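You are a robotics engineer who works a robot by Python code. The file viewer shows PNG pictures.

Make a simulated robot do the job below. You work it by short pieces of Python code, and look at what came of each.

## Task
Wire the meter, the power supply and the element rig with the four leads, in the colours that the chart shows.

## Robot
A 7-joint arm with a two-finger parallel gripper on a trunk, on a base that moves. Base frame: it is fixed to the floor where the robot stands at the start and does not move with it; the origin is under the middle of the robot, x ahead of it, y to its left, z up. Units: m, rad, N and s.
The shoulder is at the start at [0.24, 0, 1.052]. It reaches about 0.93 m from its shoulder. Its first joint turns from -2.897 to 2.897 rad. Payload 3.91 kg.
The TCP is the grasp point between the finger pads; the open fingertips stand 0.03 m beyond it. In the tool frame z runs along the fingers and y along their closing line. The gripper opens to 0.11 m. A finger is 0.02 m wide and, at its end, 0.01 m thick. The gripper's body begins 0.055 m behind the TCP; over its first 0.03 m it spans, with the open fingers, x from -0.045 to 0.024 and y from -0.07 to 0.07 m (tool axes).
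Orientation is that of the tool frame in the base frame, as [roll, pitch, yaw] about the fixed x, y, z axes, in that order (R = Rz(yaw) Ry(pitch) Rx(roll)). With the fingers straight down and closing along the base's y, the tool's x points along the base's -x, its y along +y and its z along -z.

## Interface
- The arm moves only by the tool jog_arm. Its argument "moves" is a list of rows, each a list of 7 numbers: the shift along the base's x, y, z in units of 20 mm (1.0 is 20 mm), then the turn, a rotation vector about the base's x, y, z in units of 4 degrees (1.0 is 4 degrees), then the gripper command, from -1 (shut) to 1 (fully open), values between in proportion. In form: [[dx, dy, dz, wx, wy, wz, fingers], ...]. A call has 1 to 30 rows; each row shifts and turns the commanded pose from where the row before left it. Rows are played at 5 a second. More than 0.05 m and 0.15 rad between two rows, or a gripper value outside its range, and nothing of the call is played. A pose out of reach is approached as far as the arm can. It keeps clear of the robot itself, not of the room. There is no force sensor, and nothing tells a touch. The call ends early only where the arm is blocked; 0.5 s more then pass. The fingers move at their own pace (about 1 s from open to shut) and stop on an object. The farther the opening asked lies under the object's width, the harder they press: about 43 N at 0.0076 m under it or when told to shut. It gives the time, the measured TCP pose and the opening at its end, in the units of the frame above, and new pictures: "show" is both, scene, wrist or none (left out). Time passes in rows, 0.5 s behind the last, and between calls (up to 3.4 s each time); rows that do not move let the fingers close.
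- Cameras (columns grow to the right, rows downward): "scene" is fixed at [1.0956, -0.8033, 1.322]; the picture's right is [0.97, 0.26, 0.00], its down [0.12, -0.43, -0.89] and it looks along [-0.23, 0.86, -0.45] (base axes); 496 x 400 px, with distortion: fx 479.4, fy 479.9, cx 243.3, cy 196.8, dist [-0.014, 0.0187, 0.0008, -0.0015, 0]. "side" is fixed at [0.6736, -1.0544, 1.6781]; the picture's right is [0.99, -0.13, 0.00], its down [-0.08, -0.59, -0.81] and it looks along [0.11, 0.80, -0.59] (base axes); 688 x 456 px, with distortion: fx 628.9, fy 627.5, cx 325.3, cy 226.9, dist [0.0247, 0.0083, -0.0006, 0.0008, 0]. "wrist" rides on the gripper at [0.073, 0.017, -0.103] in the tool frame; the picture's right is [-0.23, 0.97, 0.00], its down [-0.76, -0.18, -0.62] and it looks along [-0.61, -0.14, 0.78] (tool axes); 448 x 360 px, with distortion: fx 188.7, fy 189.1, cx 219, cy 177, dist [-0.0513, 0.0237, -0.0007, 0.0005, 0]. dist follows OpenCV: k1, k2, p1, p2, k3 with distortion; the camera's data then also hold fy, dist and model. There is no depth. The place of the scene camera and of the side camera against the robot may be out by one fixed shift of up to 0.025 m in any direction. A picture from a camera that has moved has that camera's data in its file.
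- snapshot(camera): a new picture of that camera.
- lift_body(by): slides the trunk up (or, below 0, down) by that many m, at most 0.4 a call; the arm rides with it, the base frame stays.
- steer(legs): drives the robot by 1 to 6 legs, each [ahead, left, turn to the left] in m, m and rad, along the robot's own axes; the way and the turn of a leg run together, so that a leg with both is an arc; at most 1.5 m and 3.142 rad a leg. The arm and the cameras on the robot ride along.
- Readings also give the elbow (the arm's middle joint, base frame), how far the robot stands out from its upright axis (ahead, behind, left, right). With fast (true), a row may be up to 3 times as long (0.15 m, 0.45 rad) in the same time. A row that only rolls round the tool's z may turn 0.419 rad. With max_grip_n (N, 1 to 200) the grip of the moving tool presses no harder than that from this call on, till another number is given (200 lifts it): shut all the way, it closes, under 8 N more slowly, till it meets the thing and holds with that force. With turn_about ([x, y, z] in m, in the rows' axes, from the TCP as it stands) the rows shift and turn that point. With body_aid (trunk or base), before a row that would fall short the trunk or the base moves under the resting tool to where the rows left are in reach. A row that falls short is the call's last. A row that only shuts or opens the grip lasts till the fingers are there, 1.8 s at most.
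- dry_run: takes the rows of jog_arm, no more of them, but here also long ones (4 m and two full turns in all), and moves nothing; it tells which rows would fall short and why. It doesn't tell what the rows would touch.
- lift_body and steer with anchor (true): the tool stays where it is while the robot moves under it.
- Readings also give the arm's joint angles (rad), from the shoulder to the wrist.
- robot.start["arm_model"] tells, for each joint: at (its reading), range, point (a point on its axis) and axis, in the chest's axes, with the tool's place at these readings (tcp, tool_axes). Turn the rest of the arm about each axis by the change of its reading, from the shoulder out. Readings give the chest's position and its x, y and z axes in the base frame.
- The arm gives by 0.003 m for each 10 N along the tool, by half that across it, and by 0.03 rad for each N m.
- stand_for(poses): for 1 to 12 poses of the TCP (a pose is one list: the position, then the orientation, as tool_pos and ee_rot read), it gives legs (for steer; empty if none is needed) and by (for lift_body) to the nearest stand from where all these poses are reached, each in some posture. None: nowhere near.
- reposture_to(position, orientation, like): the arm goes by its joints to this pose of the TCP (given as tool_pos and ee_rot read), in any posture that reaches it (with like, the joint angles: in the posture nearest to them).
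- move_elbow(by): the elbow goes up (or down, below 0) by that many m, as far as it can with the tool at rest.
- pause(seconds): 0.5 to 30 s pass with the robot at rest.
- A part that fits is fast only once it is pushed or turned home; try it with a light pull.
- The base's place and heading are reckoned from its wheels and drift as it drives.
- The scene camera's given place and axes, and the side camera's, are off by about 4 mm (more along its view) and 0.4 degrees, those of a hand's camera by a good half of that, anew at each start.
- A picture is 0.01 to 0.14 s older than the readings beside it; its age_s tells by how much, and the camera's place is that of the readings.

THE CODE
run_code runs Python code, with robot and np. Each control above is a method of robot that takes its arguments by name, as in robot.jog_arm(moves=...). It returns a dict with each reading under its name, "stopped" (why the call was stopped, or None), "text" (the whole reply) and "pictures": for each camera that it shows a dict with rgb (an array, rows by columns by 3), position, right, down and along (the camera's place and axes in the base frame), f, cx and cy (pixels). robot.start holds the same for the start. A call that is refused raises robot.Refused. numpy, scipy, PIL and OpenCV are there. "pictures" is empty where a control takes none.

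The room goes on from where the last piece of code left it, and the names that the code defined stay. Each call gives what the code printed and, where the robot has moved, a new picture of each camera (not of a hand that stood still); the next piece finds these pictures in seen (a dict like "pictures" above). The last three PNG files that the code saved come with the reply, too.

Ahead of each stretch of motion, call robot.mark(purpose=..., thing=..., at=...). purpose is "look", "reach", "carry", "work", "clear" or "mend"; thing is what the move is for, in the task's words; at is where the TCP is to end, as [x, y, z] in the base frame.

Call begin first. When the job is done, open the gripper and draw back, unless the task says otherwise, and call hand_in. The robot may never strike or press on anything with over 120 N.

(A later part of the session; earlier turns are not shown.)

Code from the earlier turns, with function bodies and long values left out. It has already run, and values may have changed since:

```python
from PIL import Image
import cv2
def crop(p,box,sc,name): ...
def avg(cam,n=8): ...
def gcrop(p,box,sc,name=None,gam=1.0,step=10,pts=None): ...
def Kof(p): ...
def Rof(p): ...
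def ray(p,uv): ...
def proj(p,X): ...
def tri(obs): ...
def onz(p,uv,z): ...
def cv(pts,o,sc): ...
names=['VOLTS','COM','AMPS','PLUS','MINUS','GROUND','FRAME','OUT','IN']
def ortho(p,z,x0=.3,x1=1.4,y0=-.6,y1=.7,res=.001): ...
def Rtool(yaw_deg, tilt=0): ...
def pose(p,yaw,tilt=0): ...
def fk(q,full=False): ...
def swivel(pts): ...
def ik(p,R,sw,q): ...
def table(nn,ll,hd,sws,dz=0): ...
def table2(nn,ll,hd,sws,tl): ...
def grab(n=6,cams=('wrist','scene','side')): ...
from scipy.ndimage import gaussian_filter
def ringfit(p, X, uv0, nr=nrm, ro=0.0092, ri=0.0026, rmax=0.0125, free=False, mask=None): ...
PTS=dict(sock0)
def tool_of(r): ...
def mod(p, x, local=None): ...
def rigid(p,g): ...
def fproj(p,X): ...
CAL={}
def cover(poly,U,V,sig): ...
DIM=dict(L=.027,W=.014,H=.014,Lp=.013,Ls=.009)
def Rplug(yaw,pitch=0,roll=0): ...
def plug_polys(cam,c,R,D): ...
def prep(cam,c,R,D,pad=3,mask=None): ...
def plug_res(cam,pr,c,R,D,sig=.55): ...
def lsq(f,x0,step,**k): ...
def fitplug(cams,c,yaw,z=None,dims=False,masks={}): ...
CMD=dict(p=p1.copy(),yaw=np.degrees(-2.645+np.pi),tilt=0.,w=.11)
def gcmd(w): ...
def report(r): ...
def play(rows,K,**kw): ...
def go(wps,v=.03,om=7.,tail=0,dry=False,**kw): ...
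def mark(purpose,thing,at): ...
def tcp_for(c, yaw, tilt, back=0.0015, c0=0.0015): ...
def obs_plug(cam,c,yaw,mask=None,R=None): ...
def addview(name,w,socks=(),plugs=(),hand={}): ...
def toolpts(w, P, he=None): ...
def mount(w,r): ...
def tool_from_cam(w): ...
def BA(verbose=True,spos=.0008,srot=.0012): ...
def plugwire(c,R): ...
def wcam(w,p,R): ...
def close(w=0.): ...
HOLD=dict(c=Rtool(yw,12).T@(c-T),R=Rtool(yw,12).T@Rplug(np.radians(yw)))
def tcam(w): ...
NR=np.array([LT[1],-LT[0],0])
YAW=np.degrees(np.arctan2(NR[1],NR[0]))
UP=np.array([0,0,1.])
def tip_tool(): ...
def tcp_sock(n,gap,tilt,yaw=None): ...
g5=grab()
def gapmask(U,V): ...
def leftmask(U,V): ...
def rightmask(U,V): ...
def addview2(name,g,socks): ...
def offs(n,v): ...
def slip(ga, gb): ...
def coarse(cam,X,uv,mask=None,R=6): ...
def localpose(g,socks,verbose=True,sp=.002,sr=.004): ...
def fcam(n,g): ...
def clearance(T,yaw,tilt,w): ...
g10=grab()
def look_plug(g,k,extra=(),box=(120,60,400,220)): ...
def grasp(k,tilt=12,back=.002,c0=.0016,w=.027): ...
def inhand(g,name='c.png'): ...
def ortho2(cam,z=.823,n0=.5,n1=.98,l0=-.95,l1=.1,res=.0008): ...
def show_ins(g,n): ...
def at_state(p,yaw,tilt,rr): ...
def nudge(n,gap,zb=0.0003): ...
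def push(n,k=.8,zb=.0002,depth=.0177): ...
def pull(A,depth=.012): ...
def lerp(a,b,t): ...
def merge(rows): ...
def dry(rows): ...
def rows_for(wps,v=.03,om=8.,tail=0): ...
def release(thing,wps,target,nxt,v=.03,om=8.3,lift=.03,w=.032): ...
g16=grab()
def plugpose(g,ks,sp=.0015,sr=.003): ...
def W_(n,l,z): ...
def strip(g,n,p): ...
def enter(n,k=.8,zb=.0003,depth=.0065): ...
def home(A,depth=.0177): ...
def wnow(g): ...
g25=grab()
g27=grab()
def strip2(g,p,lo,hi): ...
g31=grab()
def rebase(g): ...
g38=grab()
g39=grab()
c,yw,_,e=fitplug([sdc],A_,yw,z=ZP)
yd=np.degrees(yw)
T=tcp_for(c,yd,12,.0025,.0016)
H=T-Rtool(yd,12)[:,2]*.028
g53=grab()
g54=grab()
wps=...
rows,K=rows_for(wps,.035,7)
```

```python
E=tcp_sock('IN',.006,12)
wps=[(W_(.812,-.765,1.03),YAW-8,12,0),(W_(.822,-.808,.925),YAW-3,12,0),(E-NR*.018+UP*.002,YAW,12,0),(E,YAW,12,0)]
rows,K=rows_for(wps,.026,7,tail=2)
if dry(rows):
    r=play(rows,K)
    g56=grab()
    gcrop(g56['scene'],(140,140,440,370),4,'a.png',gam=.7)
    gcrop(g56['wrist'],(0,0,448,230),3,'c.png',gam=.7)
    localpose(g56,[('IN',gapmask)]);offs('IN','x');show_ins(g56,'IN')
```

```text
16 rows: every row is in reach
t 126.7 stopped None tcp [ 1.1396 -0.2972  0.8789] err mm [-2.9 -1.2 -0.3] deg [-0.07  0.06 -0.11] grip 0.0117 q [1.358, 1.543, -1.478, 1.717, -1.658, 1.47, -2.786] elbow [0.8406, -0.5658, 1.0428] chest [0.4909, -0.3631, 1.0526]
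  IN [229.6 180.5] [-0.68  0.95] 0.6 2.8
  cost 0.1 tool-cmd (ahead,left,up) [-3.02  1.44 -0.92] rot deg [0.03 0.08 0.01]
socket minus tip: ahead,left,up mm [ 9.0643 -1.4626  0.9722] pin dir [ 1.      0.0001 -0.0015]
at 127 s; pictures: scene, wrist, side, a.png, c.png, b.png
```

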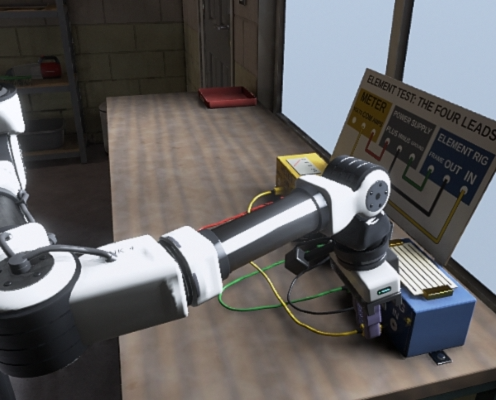

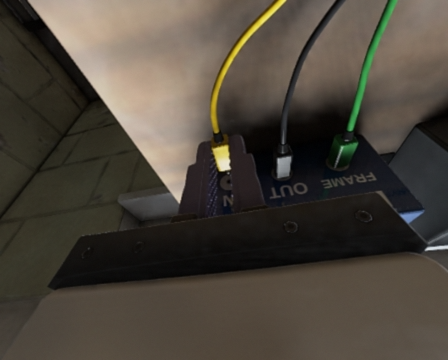

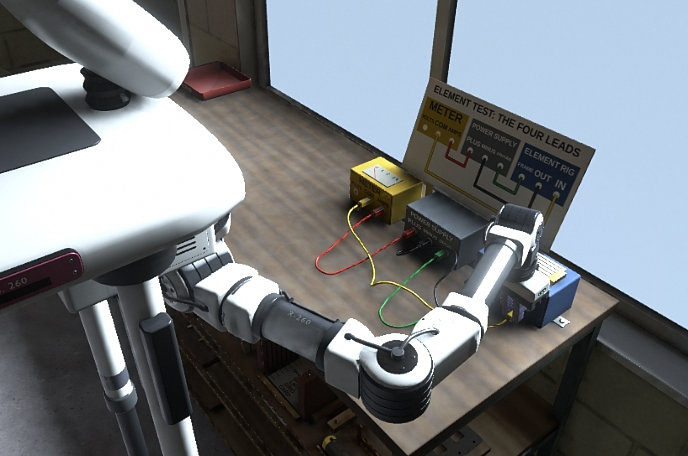

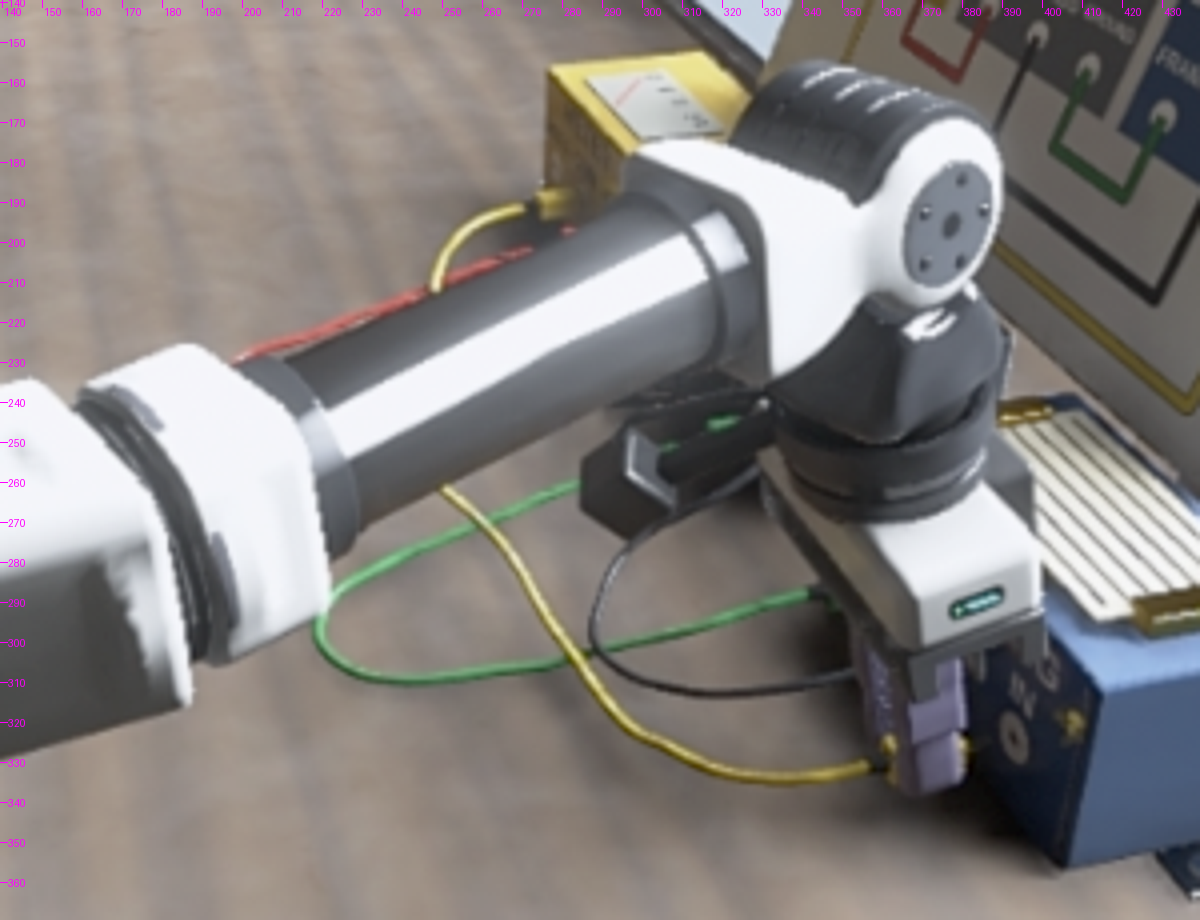

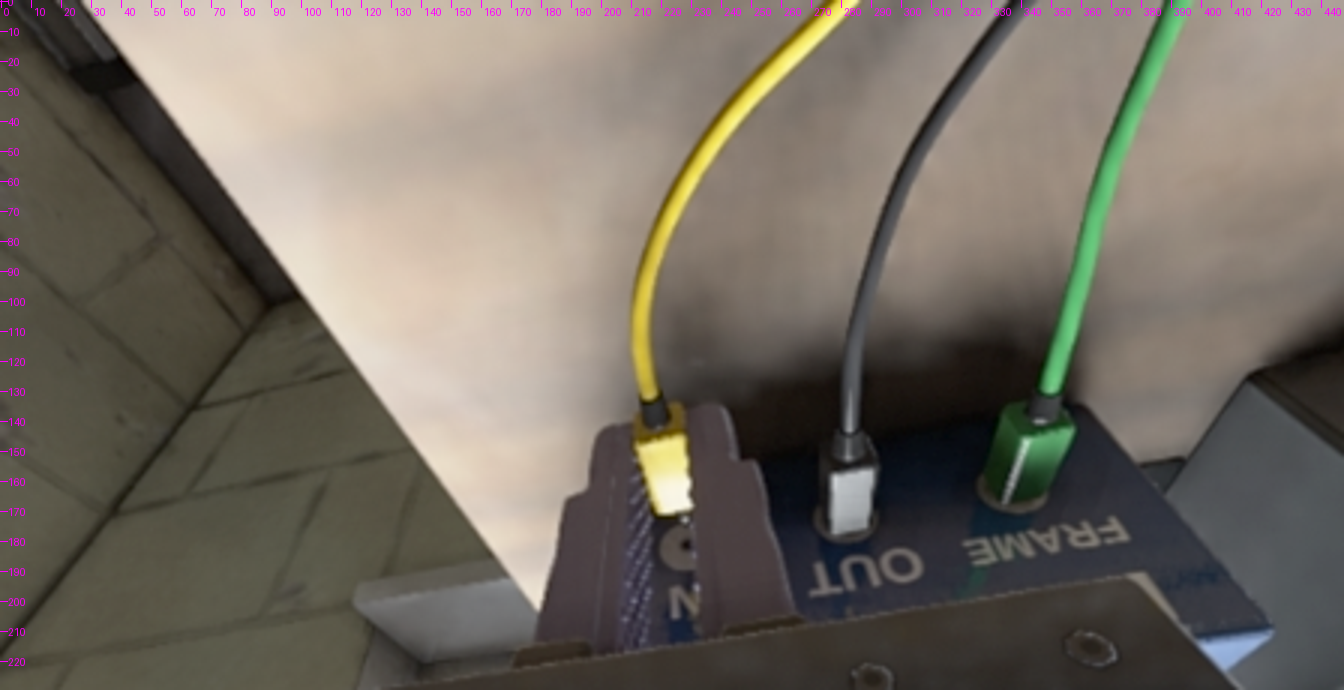

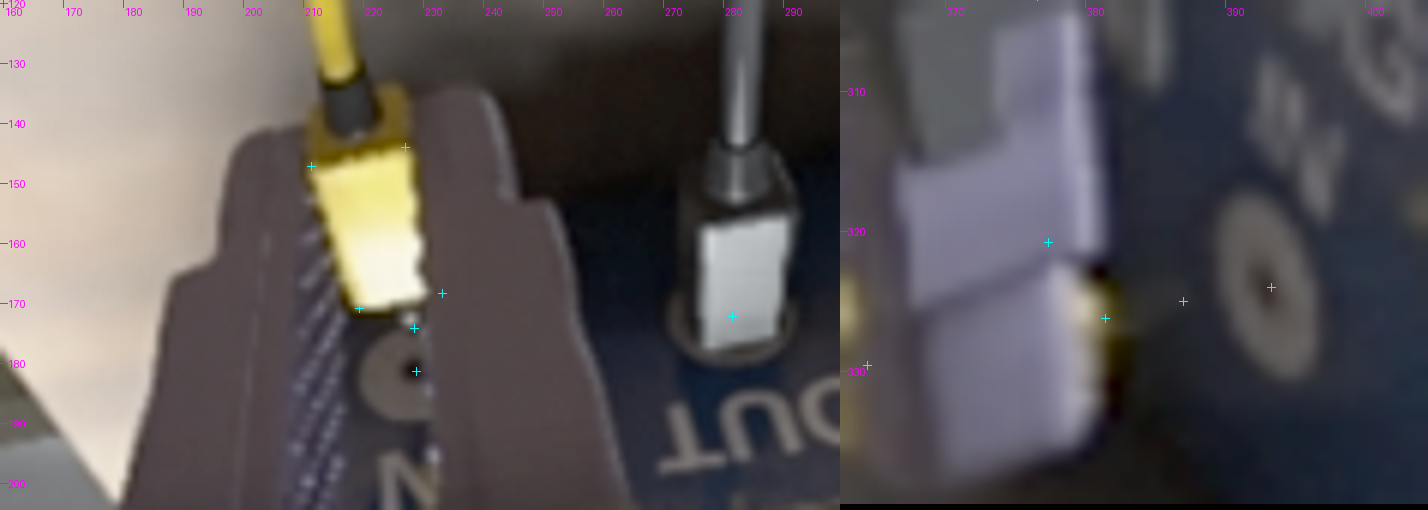

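```python
sc=CAL['cams']['scene']
def rect(g,p,R,dx=0,dz=0):
    xs=np.arange(-.016,.014,.0005);zs=np.arange(-.005,.036,.0005);X,Z=np.meshgrid(xs+dx,zs+dz)
    P=p+np.c_[X.ravel(),np.full(X.size,-.0175),Z.ravel()]@R.T;uv=fproj(sc,P).reshape(*X.shape,2).astype(np.float32)
    a=cv2.remap(g['scene']['fl'].astype(np.float32),uv[...,0],uv[...,1],cv2.INTER_CUBIC);return a
def feat(a):
    b=np.sqrt(np.clip(a[...,2],0,None));b=gaussian_filter(b,1.5);gy,gx=np.gradient(b);f=np.r_[gx.ravel(),gy.ravel()];return f/np.linalg.norm(f)
p56,R56=CAL['tools']['x'];Rr=Rtool(YAW,12)
HOLDY=dict(HOLD)
p27=np.array([1.1189,-0.2544,0.8789])+W_(-.00077,.00101,.00052)
refs={'FRAME':(g5,)+CAL['tools']['w5'],'OUT':(g27,p27,Rr)}
ims=[rect(g56,p56,R56)]
for k,(g,p,R) in refs.items():
    f0=feat(rect(g,p,R));ims.append(rect(g,p,R))
    best=max((feat(rect(g56,p56,R56,dx,dz))@f0,dx,dz) for dx in np.arange(-.003,.0031,.0002) for dz in np.arange(-.003,.0031,.0002))
    d=R56@[best[1],0,best[2]];print(k,round(best[0],3),'hand is further (ahead,up) mm',(d@NR*1e3).round(2),(d[2]*1e3).round(2))
Image.fromarray(np.clip(np.hstack(ims)*1.6,0,255).astype(np.uint8)).resize((180*6,82*6)).save('a.png')
```

```text
FRAME 0.726 hand is further (ahead,up) mm -0.95 0.62
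OUT 0.909 hand is further (ahead,up) mm -0.75 0.66
at 127 s; pictures: a.png
```

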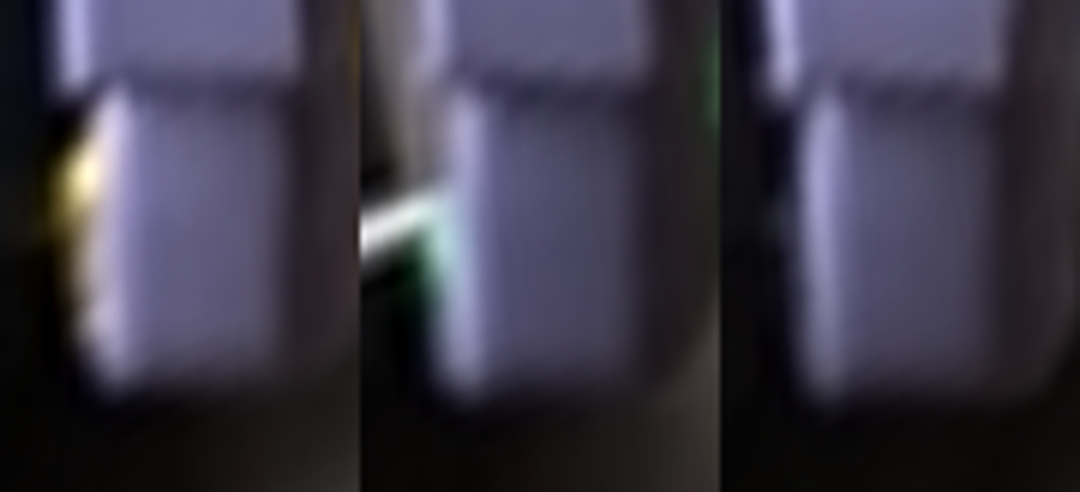

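```python
mark('work','yellow lead',tcp_sock('IN',-.013,12))
r=go([(CMD['p']+W_(.0068,-.001,.0001),YAW,12,0)],v=.005,tail=2)
g57=grab()
def scenefix(g):
    p,R=CAL['tools']['x'];f0=feat(rect(g56,p56+W_(-.0008,0,.00064),R56))
    best=max((feat(rect(g,p,R,dx,dz))@f0,dx,dz) for dx in np.arange(-.003,.0031,.0002) for dz in np.arange(-.003,.0031,.0002))
    d=R@[best[1],0,best[2]];print(round(best[0],3),'hand is further (ahead,up) mm',(d@NR*1e3).round(2),(d[2]*1e3).round(2));CAL['tools']['x']=(p+d,R)
localpose(g57,[('IN',gapmask)]);offs('IN','x');scenefix(g57);t,d=offs('IN','x');show_ins(g57,'IN')
```

```text
t 127.6 stopped None tcp [ 1.145  -0.2949  0.8789] err mm [-3.9 -1.2 -0.4] deg [-0.07  0.06 -0.11] grip 0.0117 q [1.339, 1.545, -1.478, 1.691, -1.656, 1.47, -2.793] elbow [0.8429, -0.5607, 1.0478] chest [0.4909, -0.363, 1.0526]
  IN [229.5 175. ] [-1.81  0.95] 0.54 2.3
  cost 0.4 tool-cmd (ahead,left,up) [-2.67  2.15 -0.29] rot deg [ 0.04  0.04 -0.01]
socket minus tip: ahead,left,up mm [ 1.8935 -1.1641  0.2133] pin dir [ 1.     -0.0002 -0.0008]
0.93 hand is further (ahead,up) mm -0.95 0.62
socket minus tip: ahead,left,up mm [ 2.8419 -1.1638 -0.4036] pin dir [ 1.     -0.0002 -0.0008]
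at 128 s; pictures: scene, wrist, side, b.png
```

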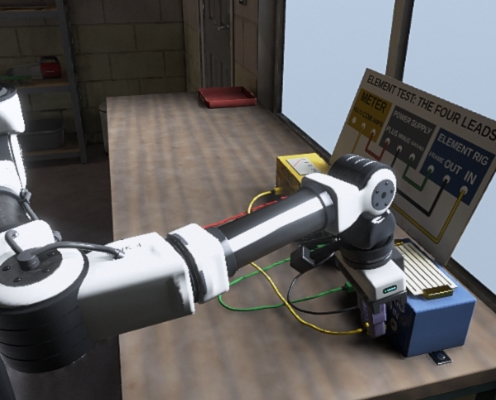

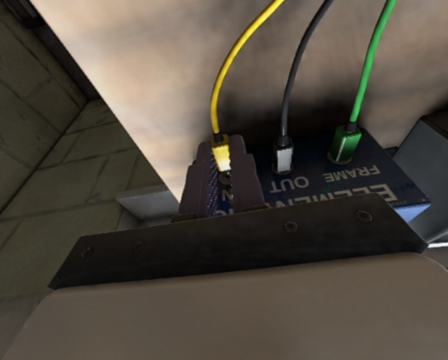

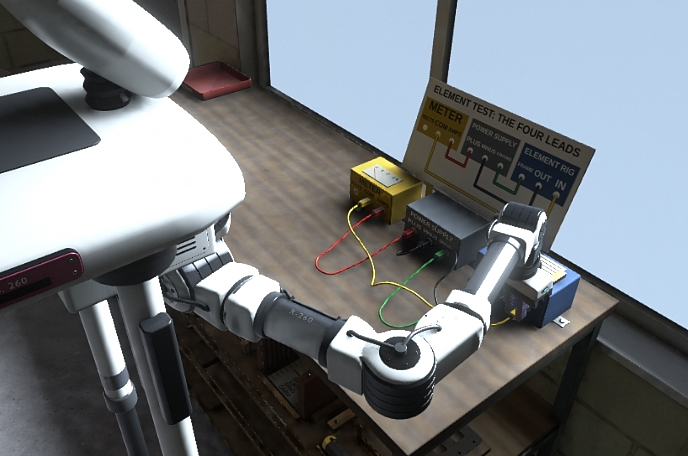

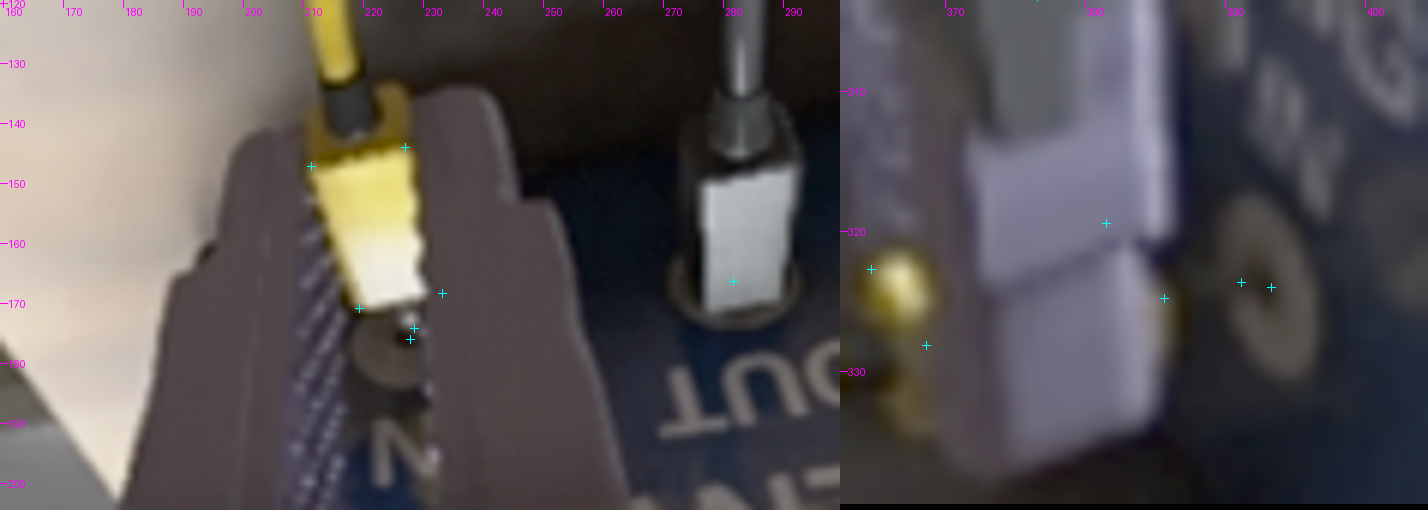

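```python
A=enter('IN',k=.85,zb=0.0001,depth=.0065)
g58=grab()
CAL['tools']['x']=tool_from_cam(wnow(g58));offs('IN','x');scenefix(g58);t,d=offs('IN','x');show_ins(g58,'IN')
```

```text
socket minus tip: ahead,left,up mm [ 2.8419 -1.1638 -0.4036] pin dir [ 1.     -0.0002 -0.0008]
t 128.8 stopped None tcp [ 1.1542 -0.2913  0.8783] err mm [-3.4 -1.2 -0.6] deg [-0.12  0.16  0.01] grip 0.0117 q [1.316, 1.546, -1.478, 1.658, -1.655, 1.468, -2.806] elbow [0.85, -0.5525, 1.0469] chest [0.4906, -0.3631, 1.0527]
socket minus tip: ahead,left,up mm [-6.992   1.3493  0.4732] pin dir [ 1.     -0.0003 -0.0022]
0.81 hand is further (ahead,up) mm -3.28 1.97
socket minus tip: ahead,left,up mm [-3.7168  1.3493 -1.495 ] pin dir [ 1.     -0.0003 -0.0022]
at 129 s; pictures: scene, wrist, side, b.png
```

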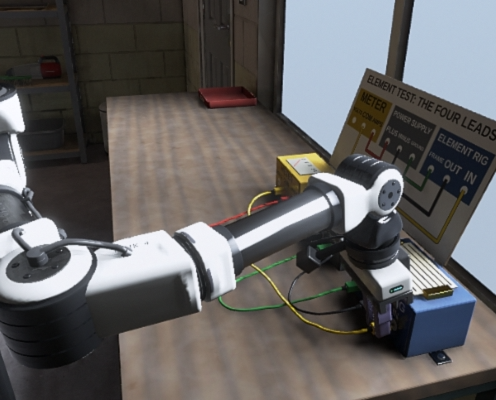

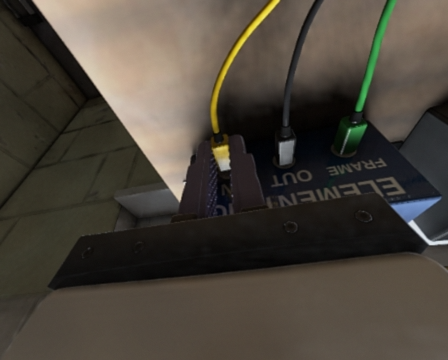

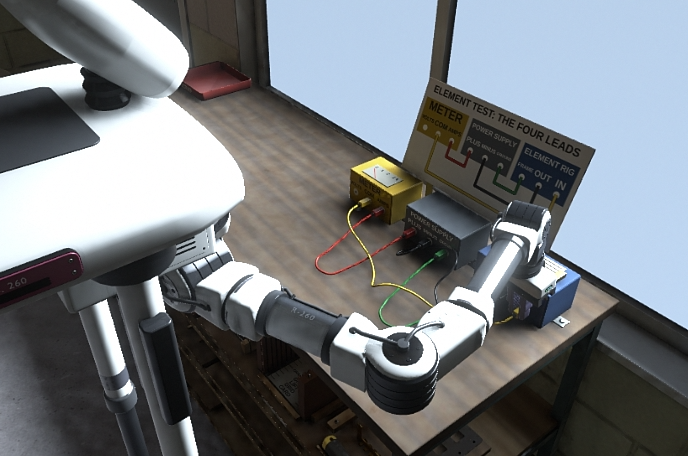

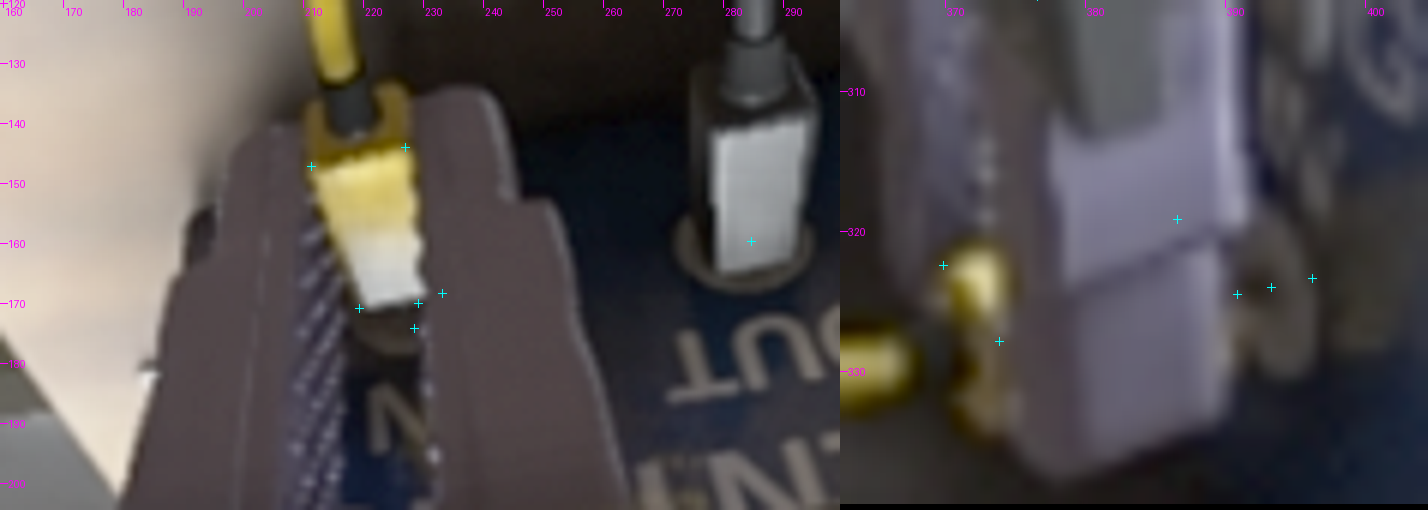

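```python
home(A,.0175)
g59=grab()
def depth_by_plug(g):
    # the seated black plug next door tells the hand's place
    w=mod(wnow(g),CAL['he']);c=PTS['OUT']-NR*DIM['L']/2;uv=obs_plug(w,c,np.radians(YAW));print('black plug seen at',uv);return uv
u58=depth_by_plug(g58);u59=depth_by_plug(g59)
CAL['tools']['x']=tool_from_cam(wnow(g59));t,d=offs('IN','x');show_ins(g59,'IN')
```

```text
t 129.9 stopped None tcp [ 1.1597 -0.2877  0.8786] err mm [-7.6 -2.9 -0.3] deg [-0.24  0.62 -0.02] grip 0.0117 q [1.29, 1.55, -1.482, 1.623, -1.649, 1.475, -2.813] elbow [0.8556, -0.5467, 1.0461] chest [0.4902, -0.3629, 1.0532]
black plug seen at [283.7876 148.3343]
black plug seen at [283.9415 141.6379]
socket minus tip: ahead,left,up mm [-14.9321   0.9799   0.6061] pin dir [ 1.     -0.0006 -0.0099]
at 130 s; pictures: scene, wrist, side, b.png
```

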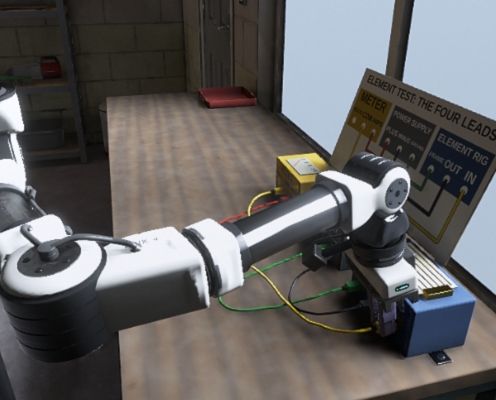

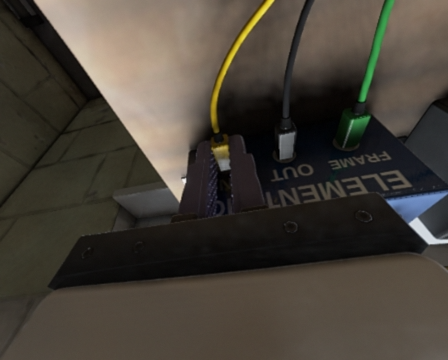

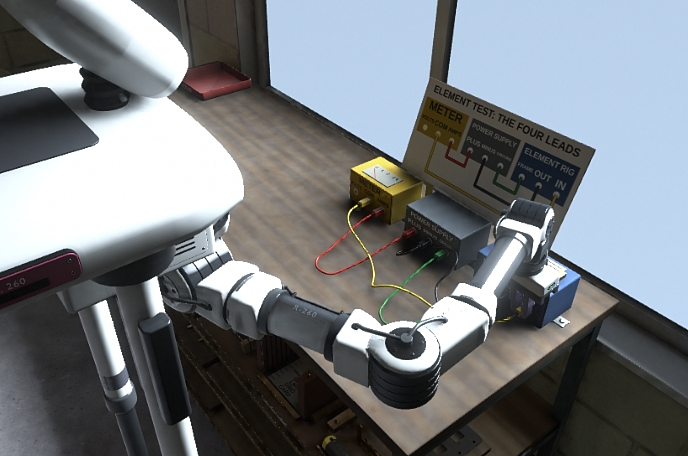

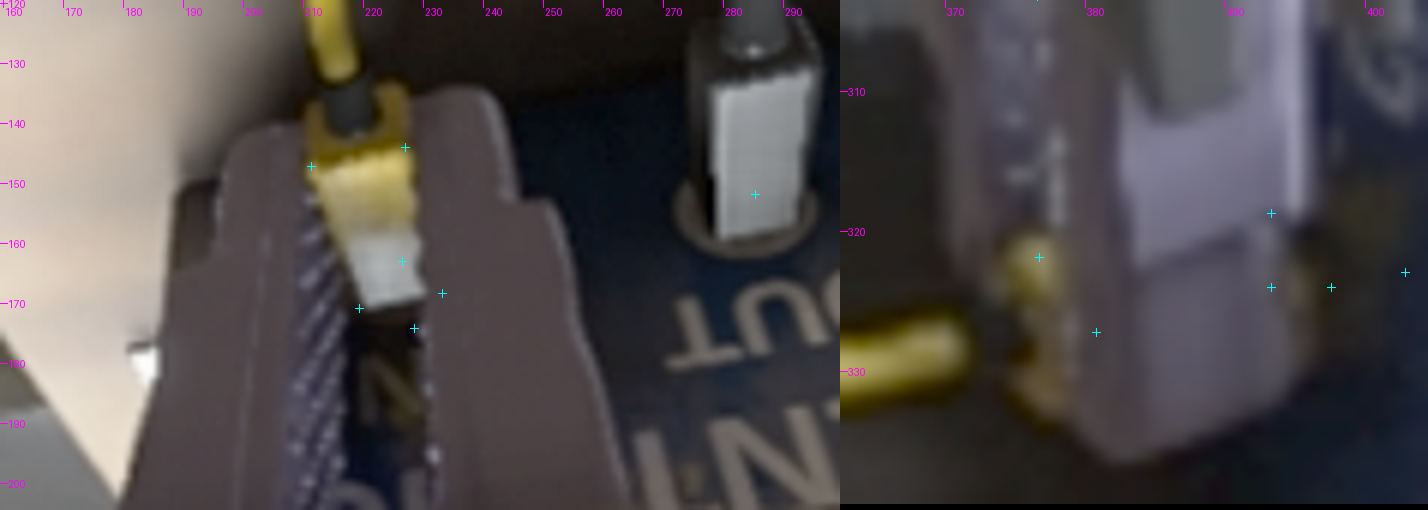

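```python
pull(A,.0122)
g60=grab();u60=depth_by_plug(g60);print(u60-u59)
```

```text
t 130.7 stopped None tcp [ 1.1595 -0.2879  0.8784] err mm [-3.1 -0.6 -0.5] deg [-0.04  0.27  0.03] grip 0.0117 q [1.299, 1.55, -1.48, 1.632, -1.651, 1.468, -2.812] elbow [0.8575, -0.5496, 1.045] chest [0.4921, -0.3614, 1.0531]
black plug seen at [284.0054 141.8833]
[0.0638 0.2454]
at 131 s; pictures: scene, wrist, side
```

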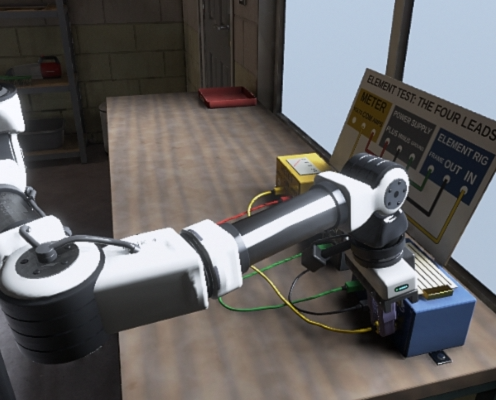

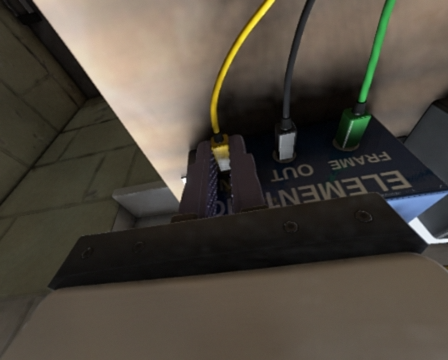

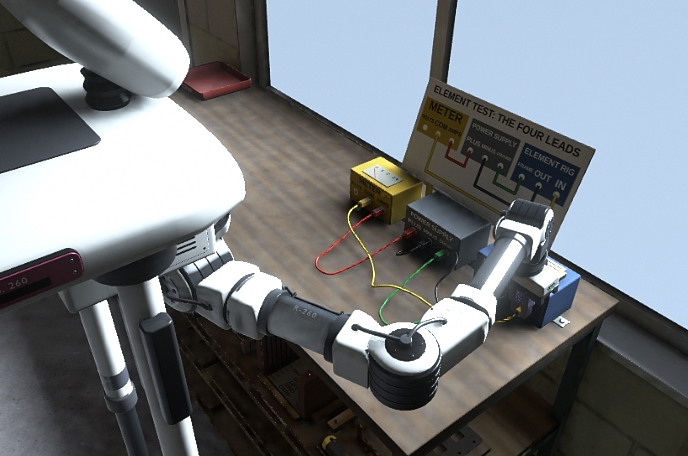

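```python
R=Rtool(YAW,12);up=CMD['p']-R[:,2]*.035;F=W_(.76,-.70,1.06);CMD['w']=.03
rows,K=rows_for([(up,YAW,12,.03),(W_(.83,-.785,.975),YAW,12,.06),(F,YAW,12,.11)],.03,7,tail=2)
if dry(rows):
    mark('clear','yellow lead',F)
    r=play([[0.]*6+[gcmd(.03)]]+rows,K)
    gE=grab(10)
    sc,sdc=fcam('scene',gE),fcam('side',gE)
    pts=np.vstack([plugwire(PTS[n]-NR*DIM['L']/2,Rplug(np.radians(YAW)))[:4] for n in names[1:]])
    gcrop(sc,(255,165,420,345),7,'a.png',gam=.55,pts=fproj(sc,pts))
    gcrop(sdc,(335,180,545,335),6,'b.png',gam=.6)
    gcrop(gE['wrist'],(100,20,448,200),4,'c.png',gam=.6)
```

```text
12 rows: every row is in reach
t 133.9 stopped None tcp [ 0.9994 -0.2517  1.0599] err mm [-3.  -1.1 -0.1] deg [-0.09 -0.02  0.17] grip 0.1098 q [1.44, 1.778, -1.121, 2.042, -1.304, 1.7, -2.468] elbow [0.8102, -0.5765, 1.1466] chest [0.4915, -0.3612, 1.0542]
at 134 s; pictures: scene, wrist, side, a.png, b.png, c.png
```

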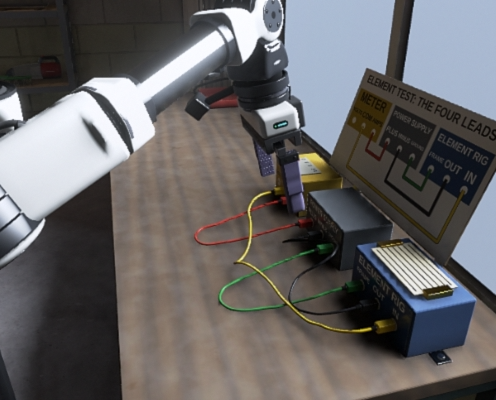

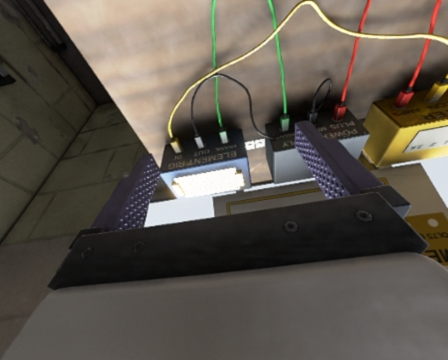

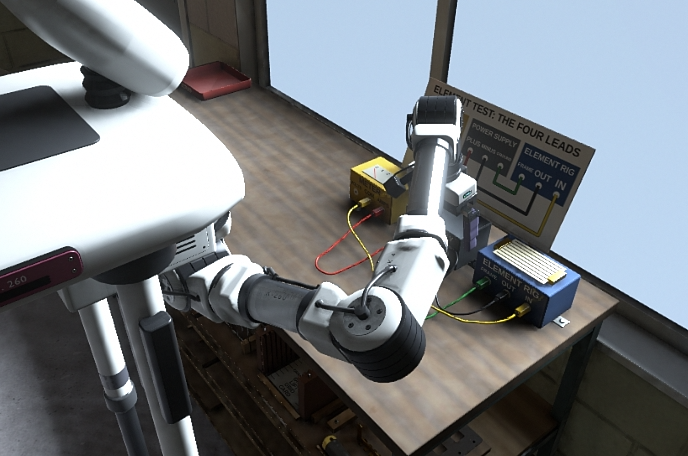

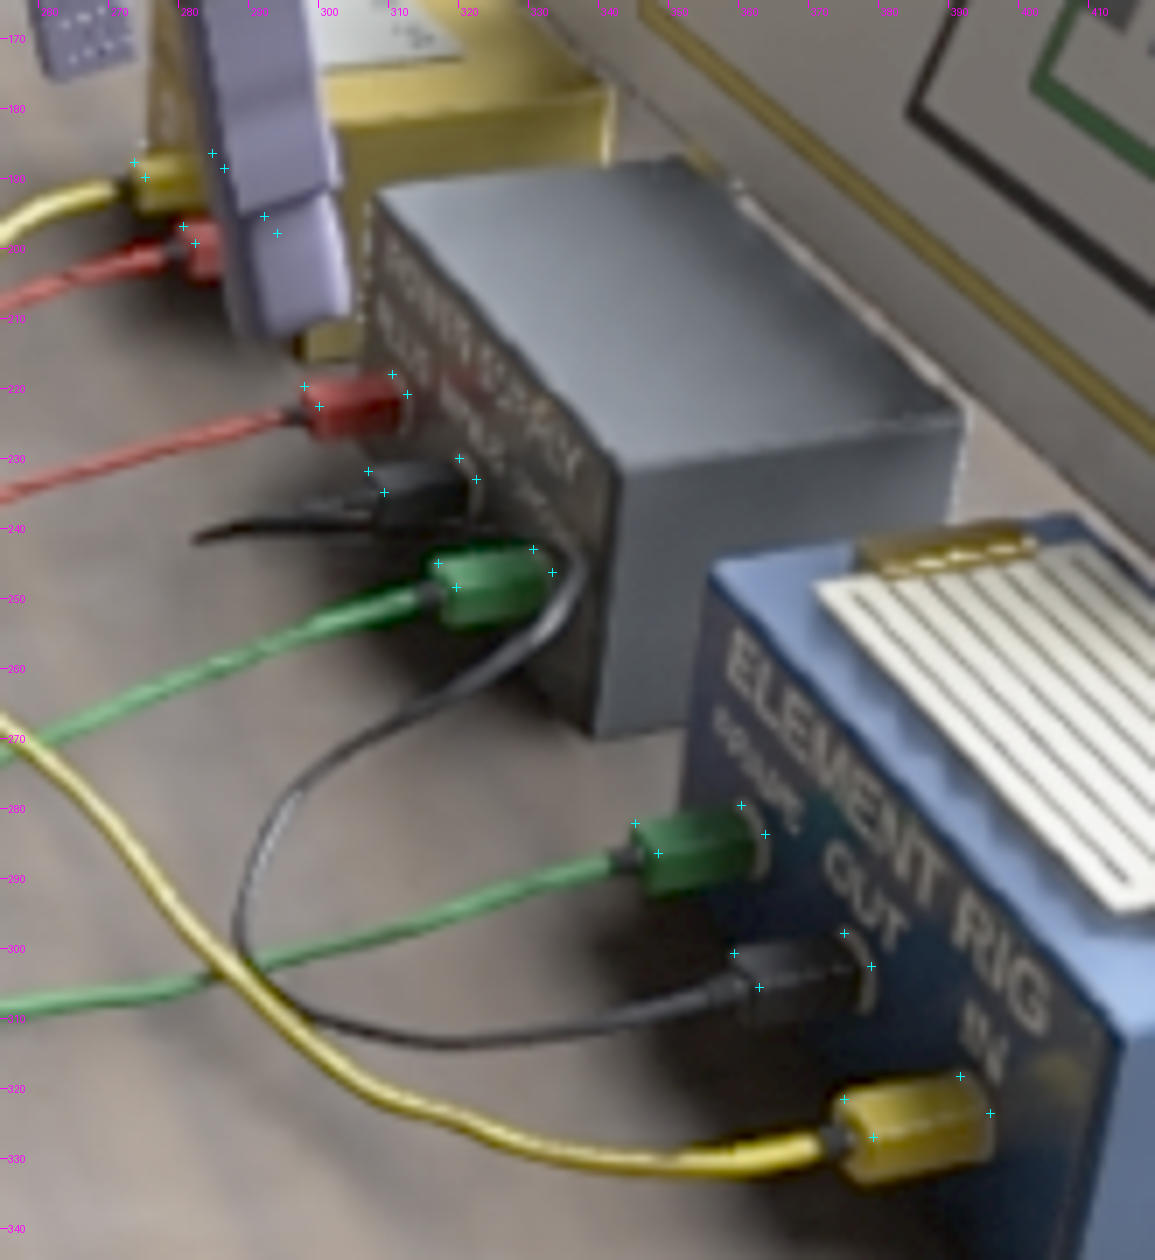

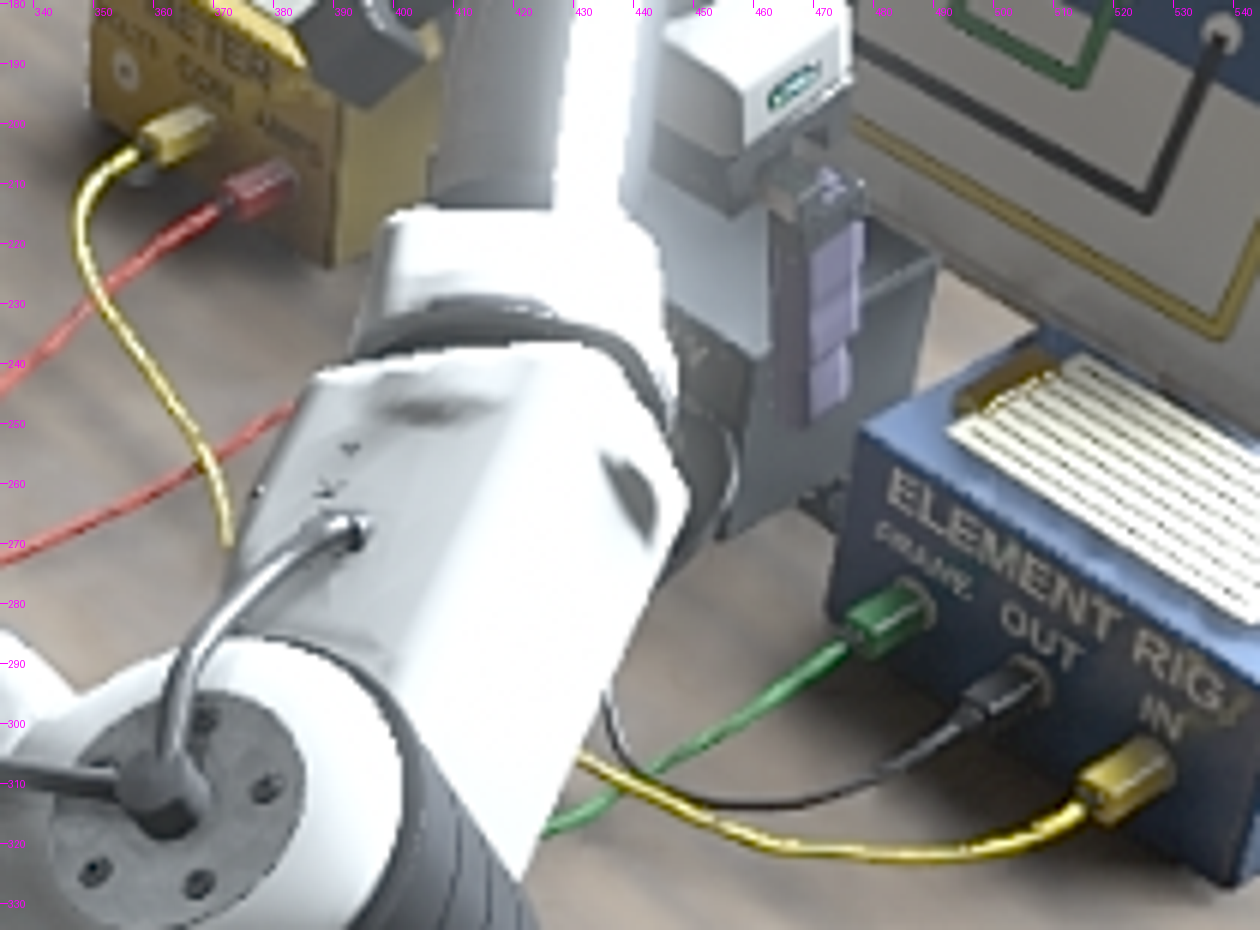

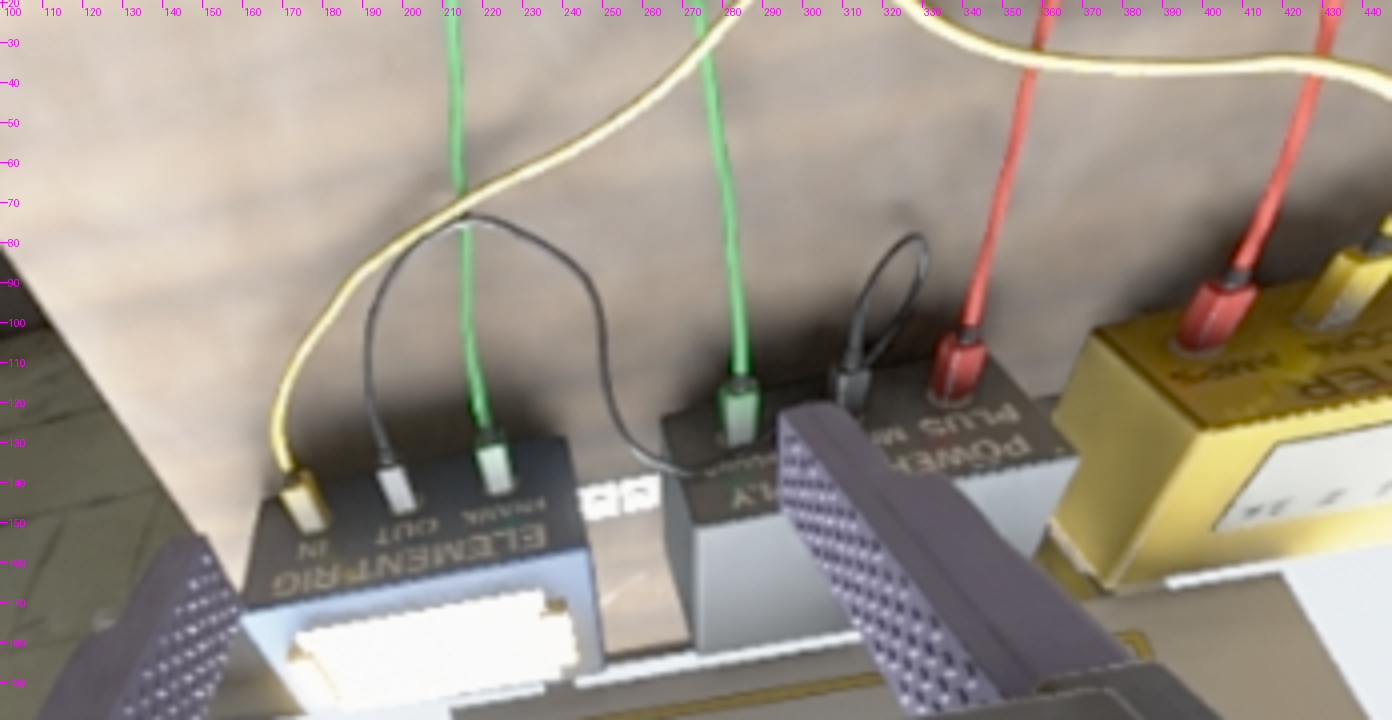

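```python
wE=mod(wnow(gE),CAL['he']);Rp=Rplug(np.radians(YAW))
for n in names[1:]:
    c0=PTS[n]-NR*DIM['L']/2;out=[]
    for nm,cam in[('scene',sc),('side',sdc)]:
        if nm=='scene' and n in('COM','AMPS'): continue
        if nm=='side' and n in('PLUS','MINUS','GROUND'): continue
        D=dict(DIM,Lp=.0005);pr=prep(cam,c0,Rp,D);x,s=lsq(lambda x:plug_res(cam,pr,c0+NR*x[0],Rp,D),[0],[2e-4]);out.append((nm,round(float(-x[0]*1e3),2)))
    print(n,out)
im=Image.new('RGB',(1500,600))
im.paste(gcrop(g53['side'],(350,185,400,225),15,gam=.6),(0,0));im.paste(gcrop(gE['side'],(350,185,400,225),15,gam=.6),(750,0));im.save('a.png')
gcrop(gE['scene'],(340,290,410,345),16,'b.png',gam=.5)
```

```text
COM [('side', 1.43)]
AMPS [('side', 1.46)]
PLUS [('scene', 1.53)]
MINUS [('scene', 2.97)]
GROUND [('scene', 2.43)]
FRAME [('scene', 0.94), ('side', 2.46)]
OUT [('scene', 1.04), ('side', 1.03)]
IN [('scene', 1.62), ('side', 1.1)]
at 134 s; pictures: a.png, b.png
```

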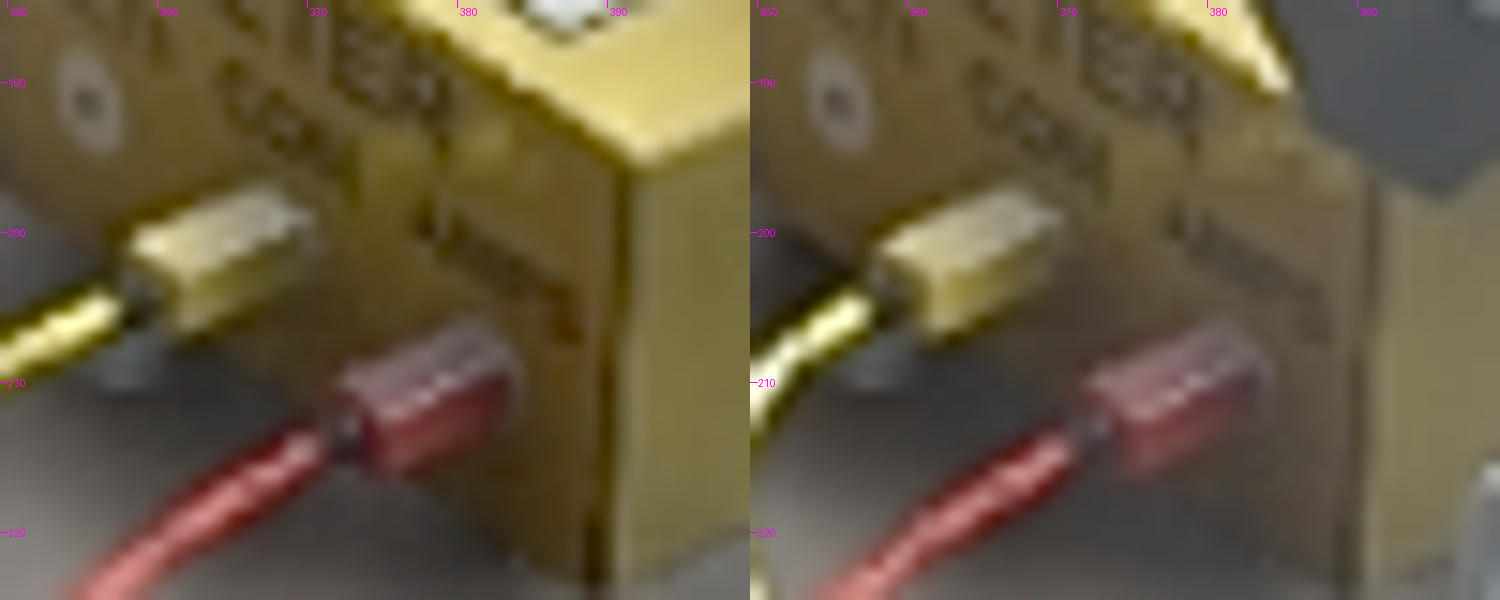

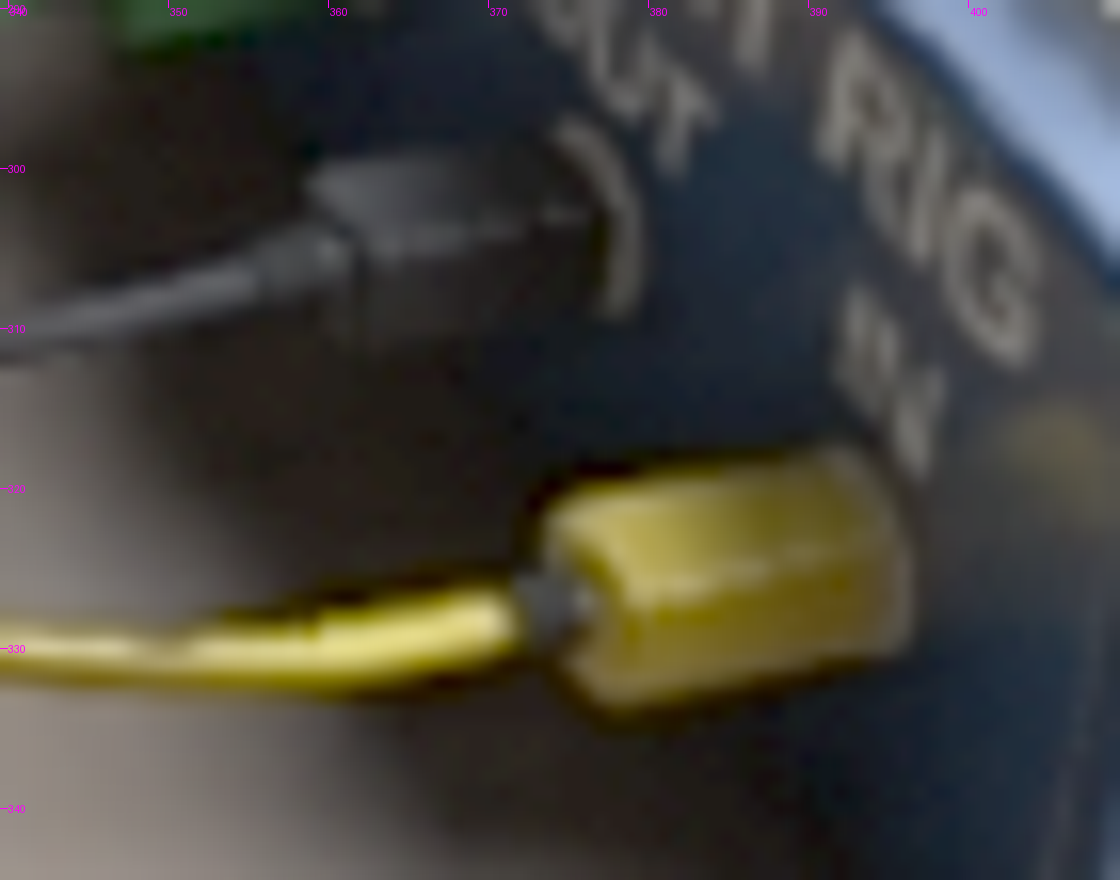

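```python
im=Image.new('RGB',(1500,1000))
im.paste(gcrop(g38['wrist'],(85,135,190,200),7,gam=.5),(0,0));im.paste(gcrop(g57['wrist'],(265,115,370,180),7,gam=.5),(750,0))
im.paste(gcrop(g16['scene'],(295,220,345,258),12,gam=.5),(0,500));im.paste(gcrop(gE['scene'],(295,220,345,258),12,gam=.5),(750,500));im.save('a.png')
def shift(ga,gb,box):
    x0,y0,x1,y1=box;a=ga['scene']['fl'][y0:y1,x0:x1].astype(np.float32);best=[]
    for du in np.arange(-2,2.01,.1):
        b=cv2.warpAffine(gb['scene']['fl'].astype(np.float32),np.float32([[1,0,-x0-du],[0,1,-y0+du*.17]]),(x1-x0,y1-y0),flags=cv2.INTER_CUBIC)
        A_=a-a.mean((0,1));B_=b-b.mean((0,1));best.append(((A_*B_).sum()/np.sqrt((A_**2).sum()*(B_**2).sum()),du))
    return np.round(max(best),2)
print('GROUND',shift(g16,gE,(312,243,324,255)),'MINUS',shift(g25,gE,(303,229,314,238)),'FRAME',shift(g10,gE,(339,279,353,294)),'PLUS',shift(g39,gE,(292,216,305,229)),'OUT',shift(g31,gE,(353,297,368,312)))
```

```text
GROUND [0.99 0.  ] MINUS [ 0.9 -0.1] FRAME [ 0.97 -0.1 ] PLUS [ 0.98 -0.1 ] OUT [0.99 0.  ]
at 134 s; pictures: a.png
```

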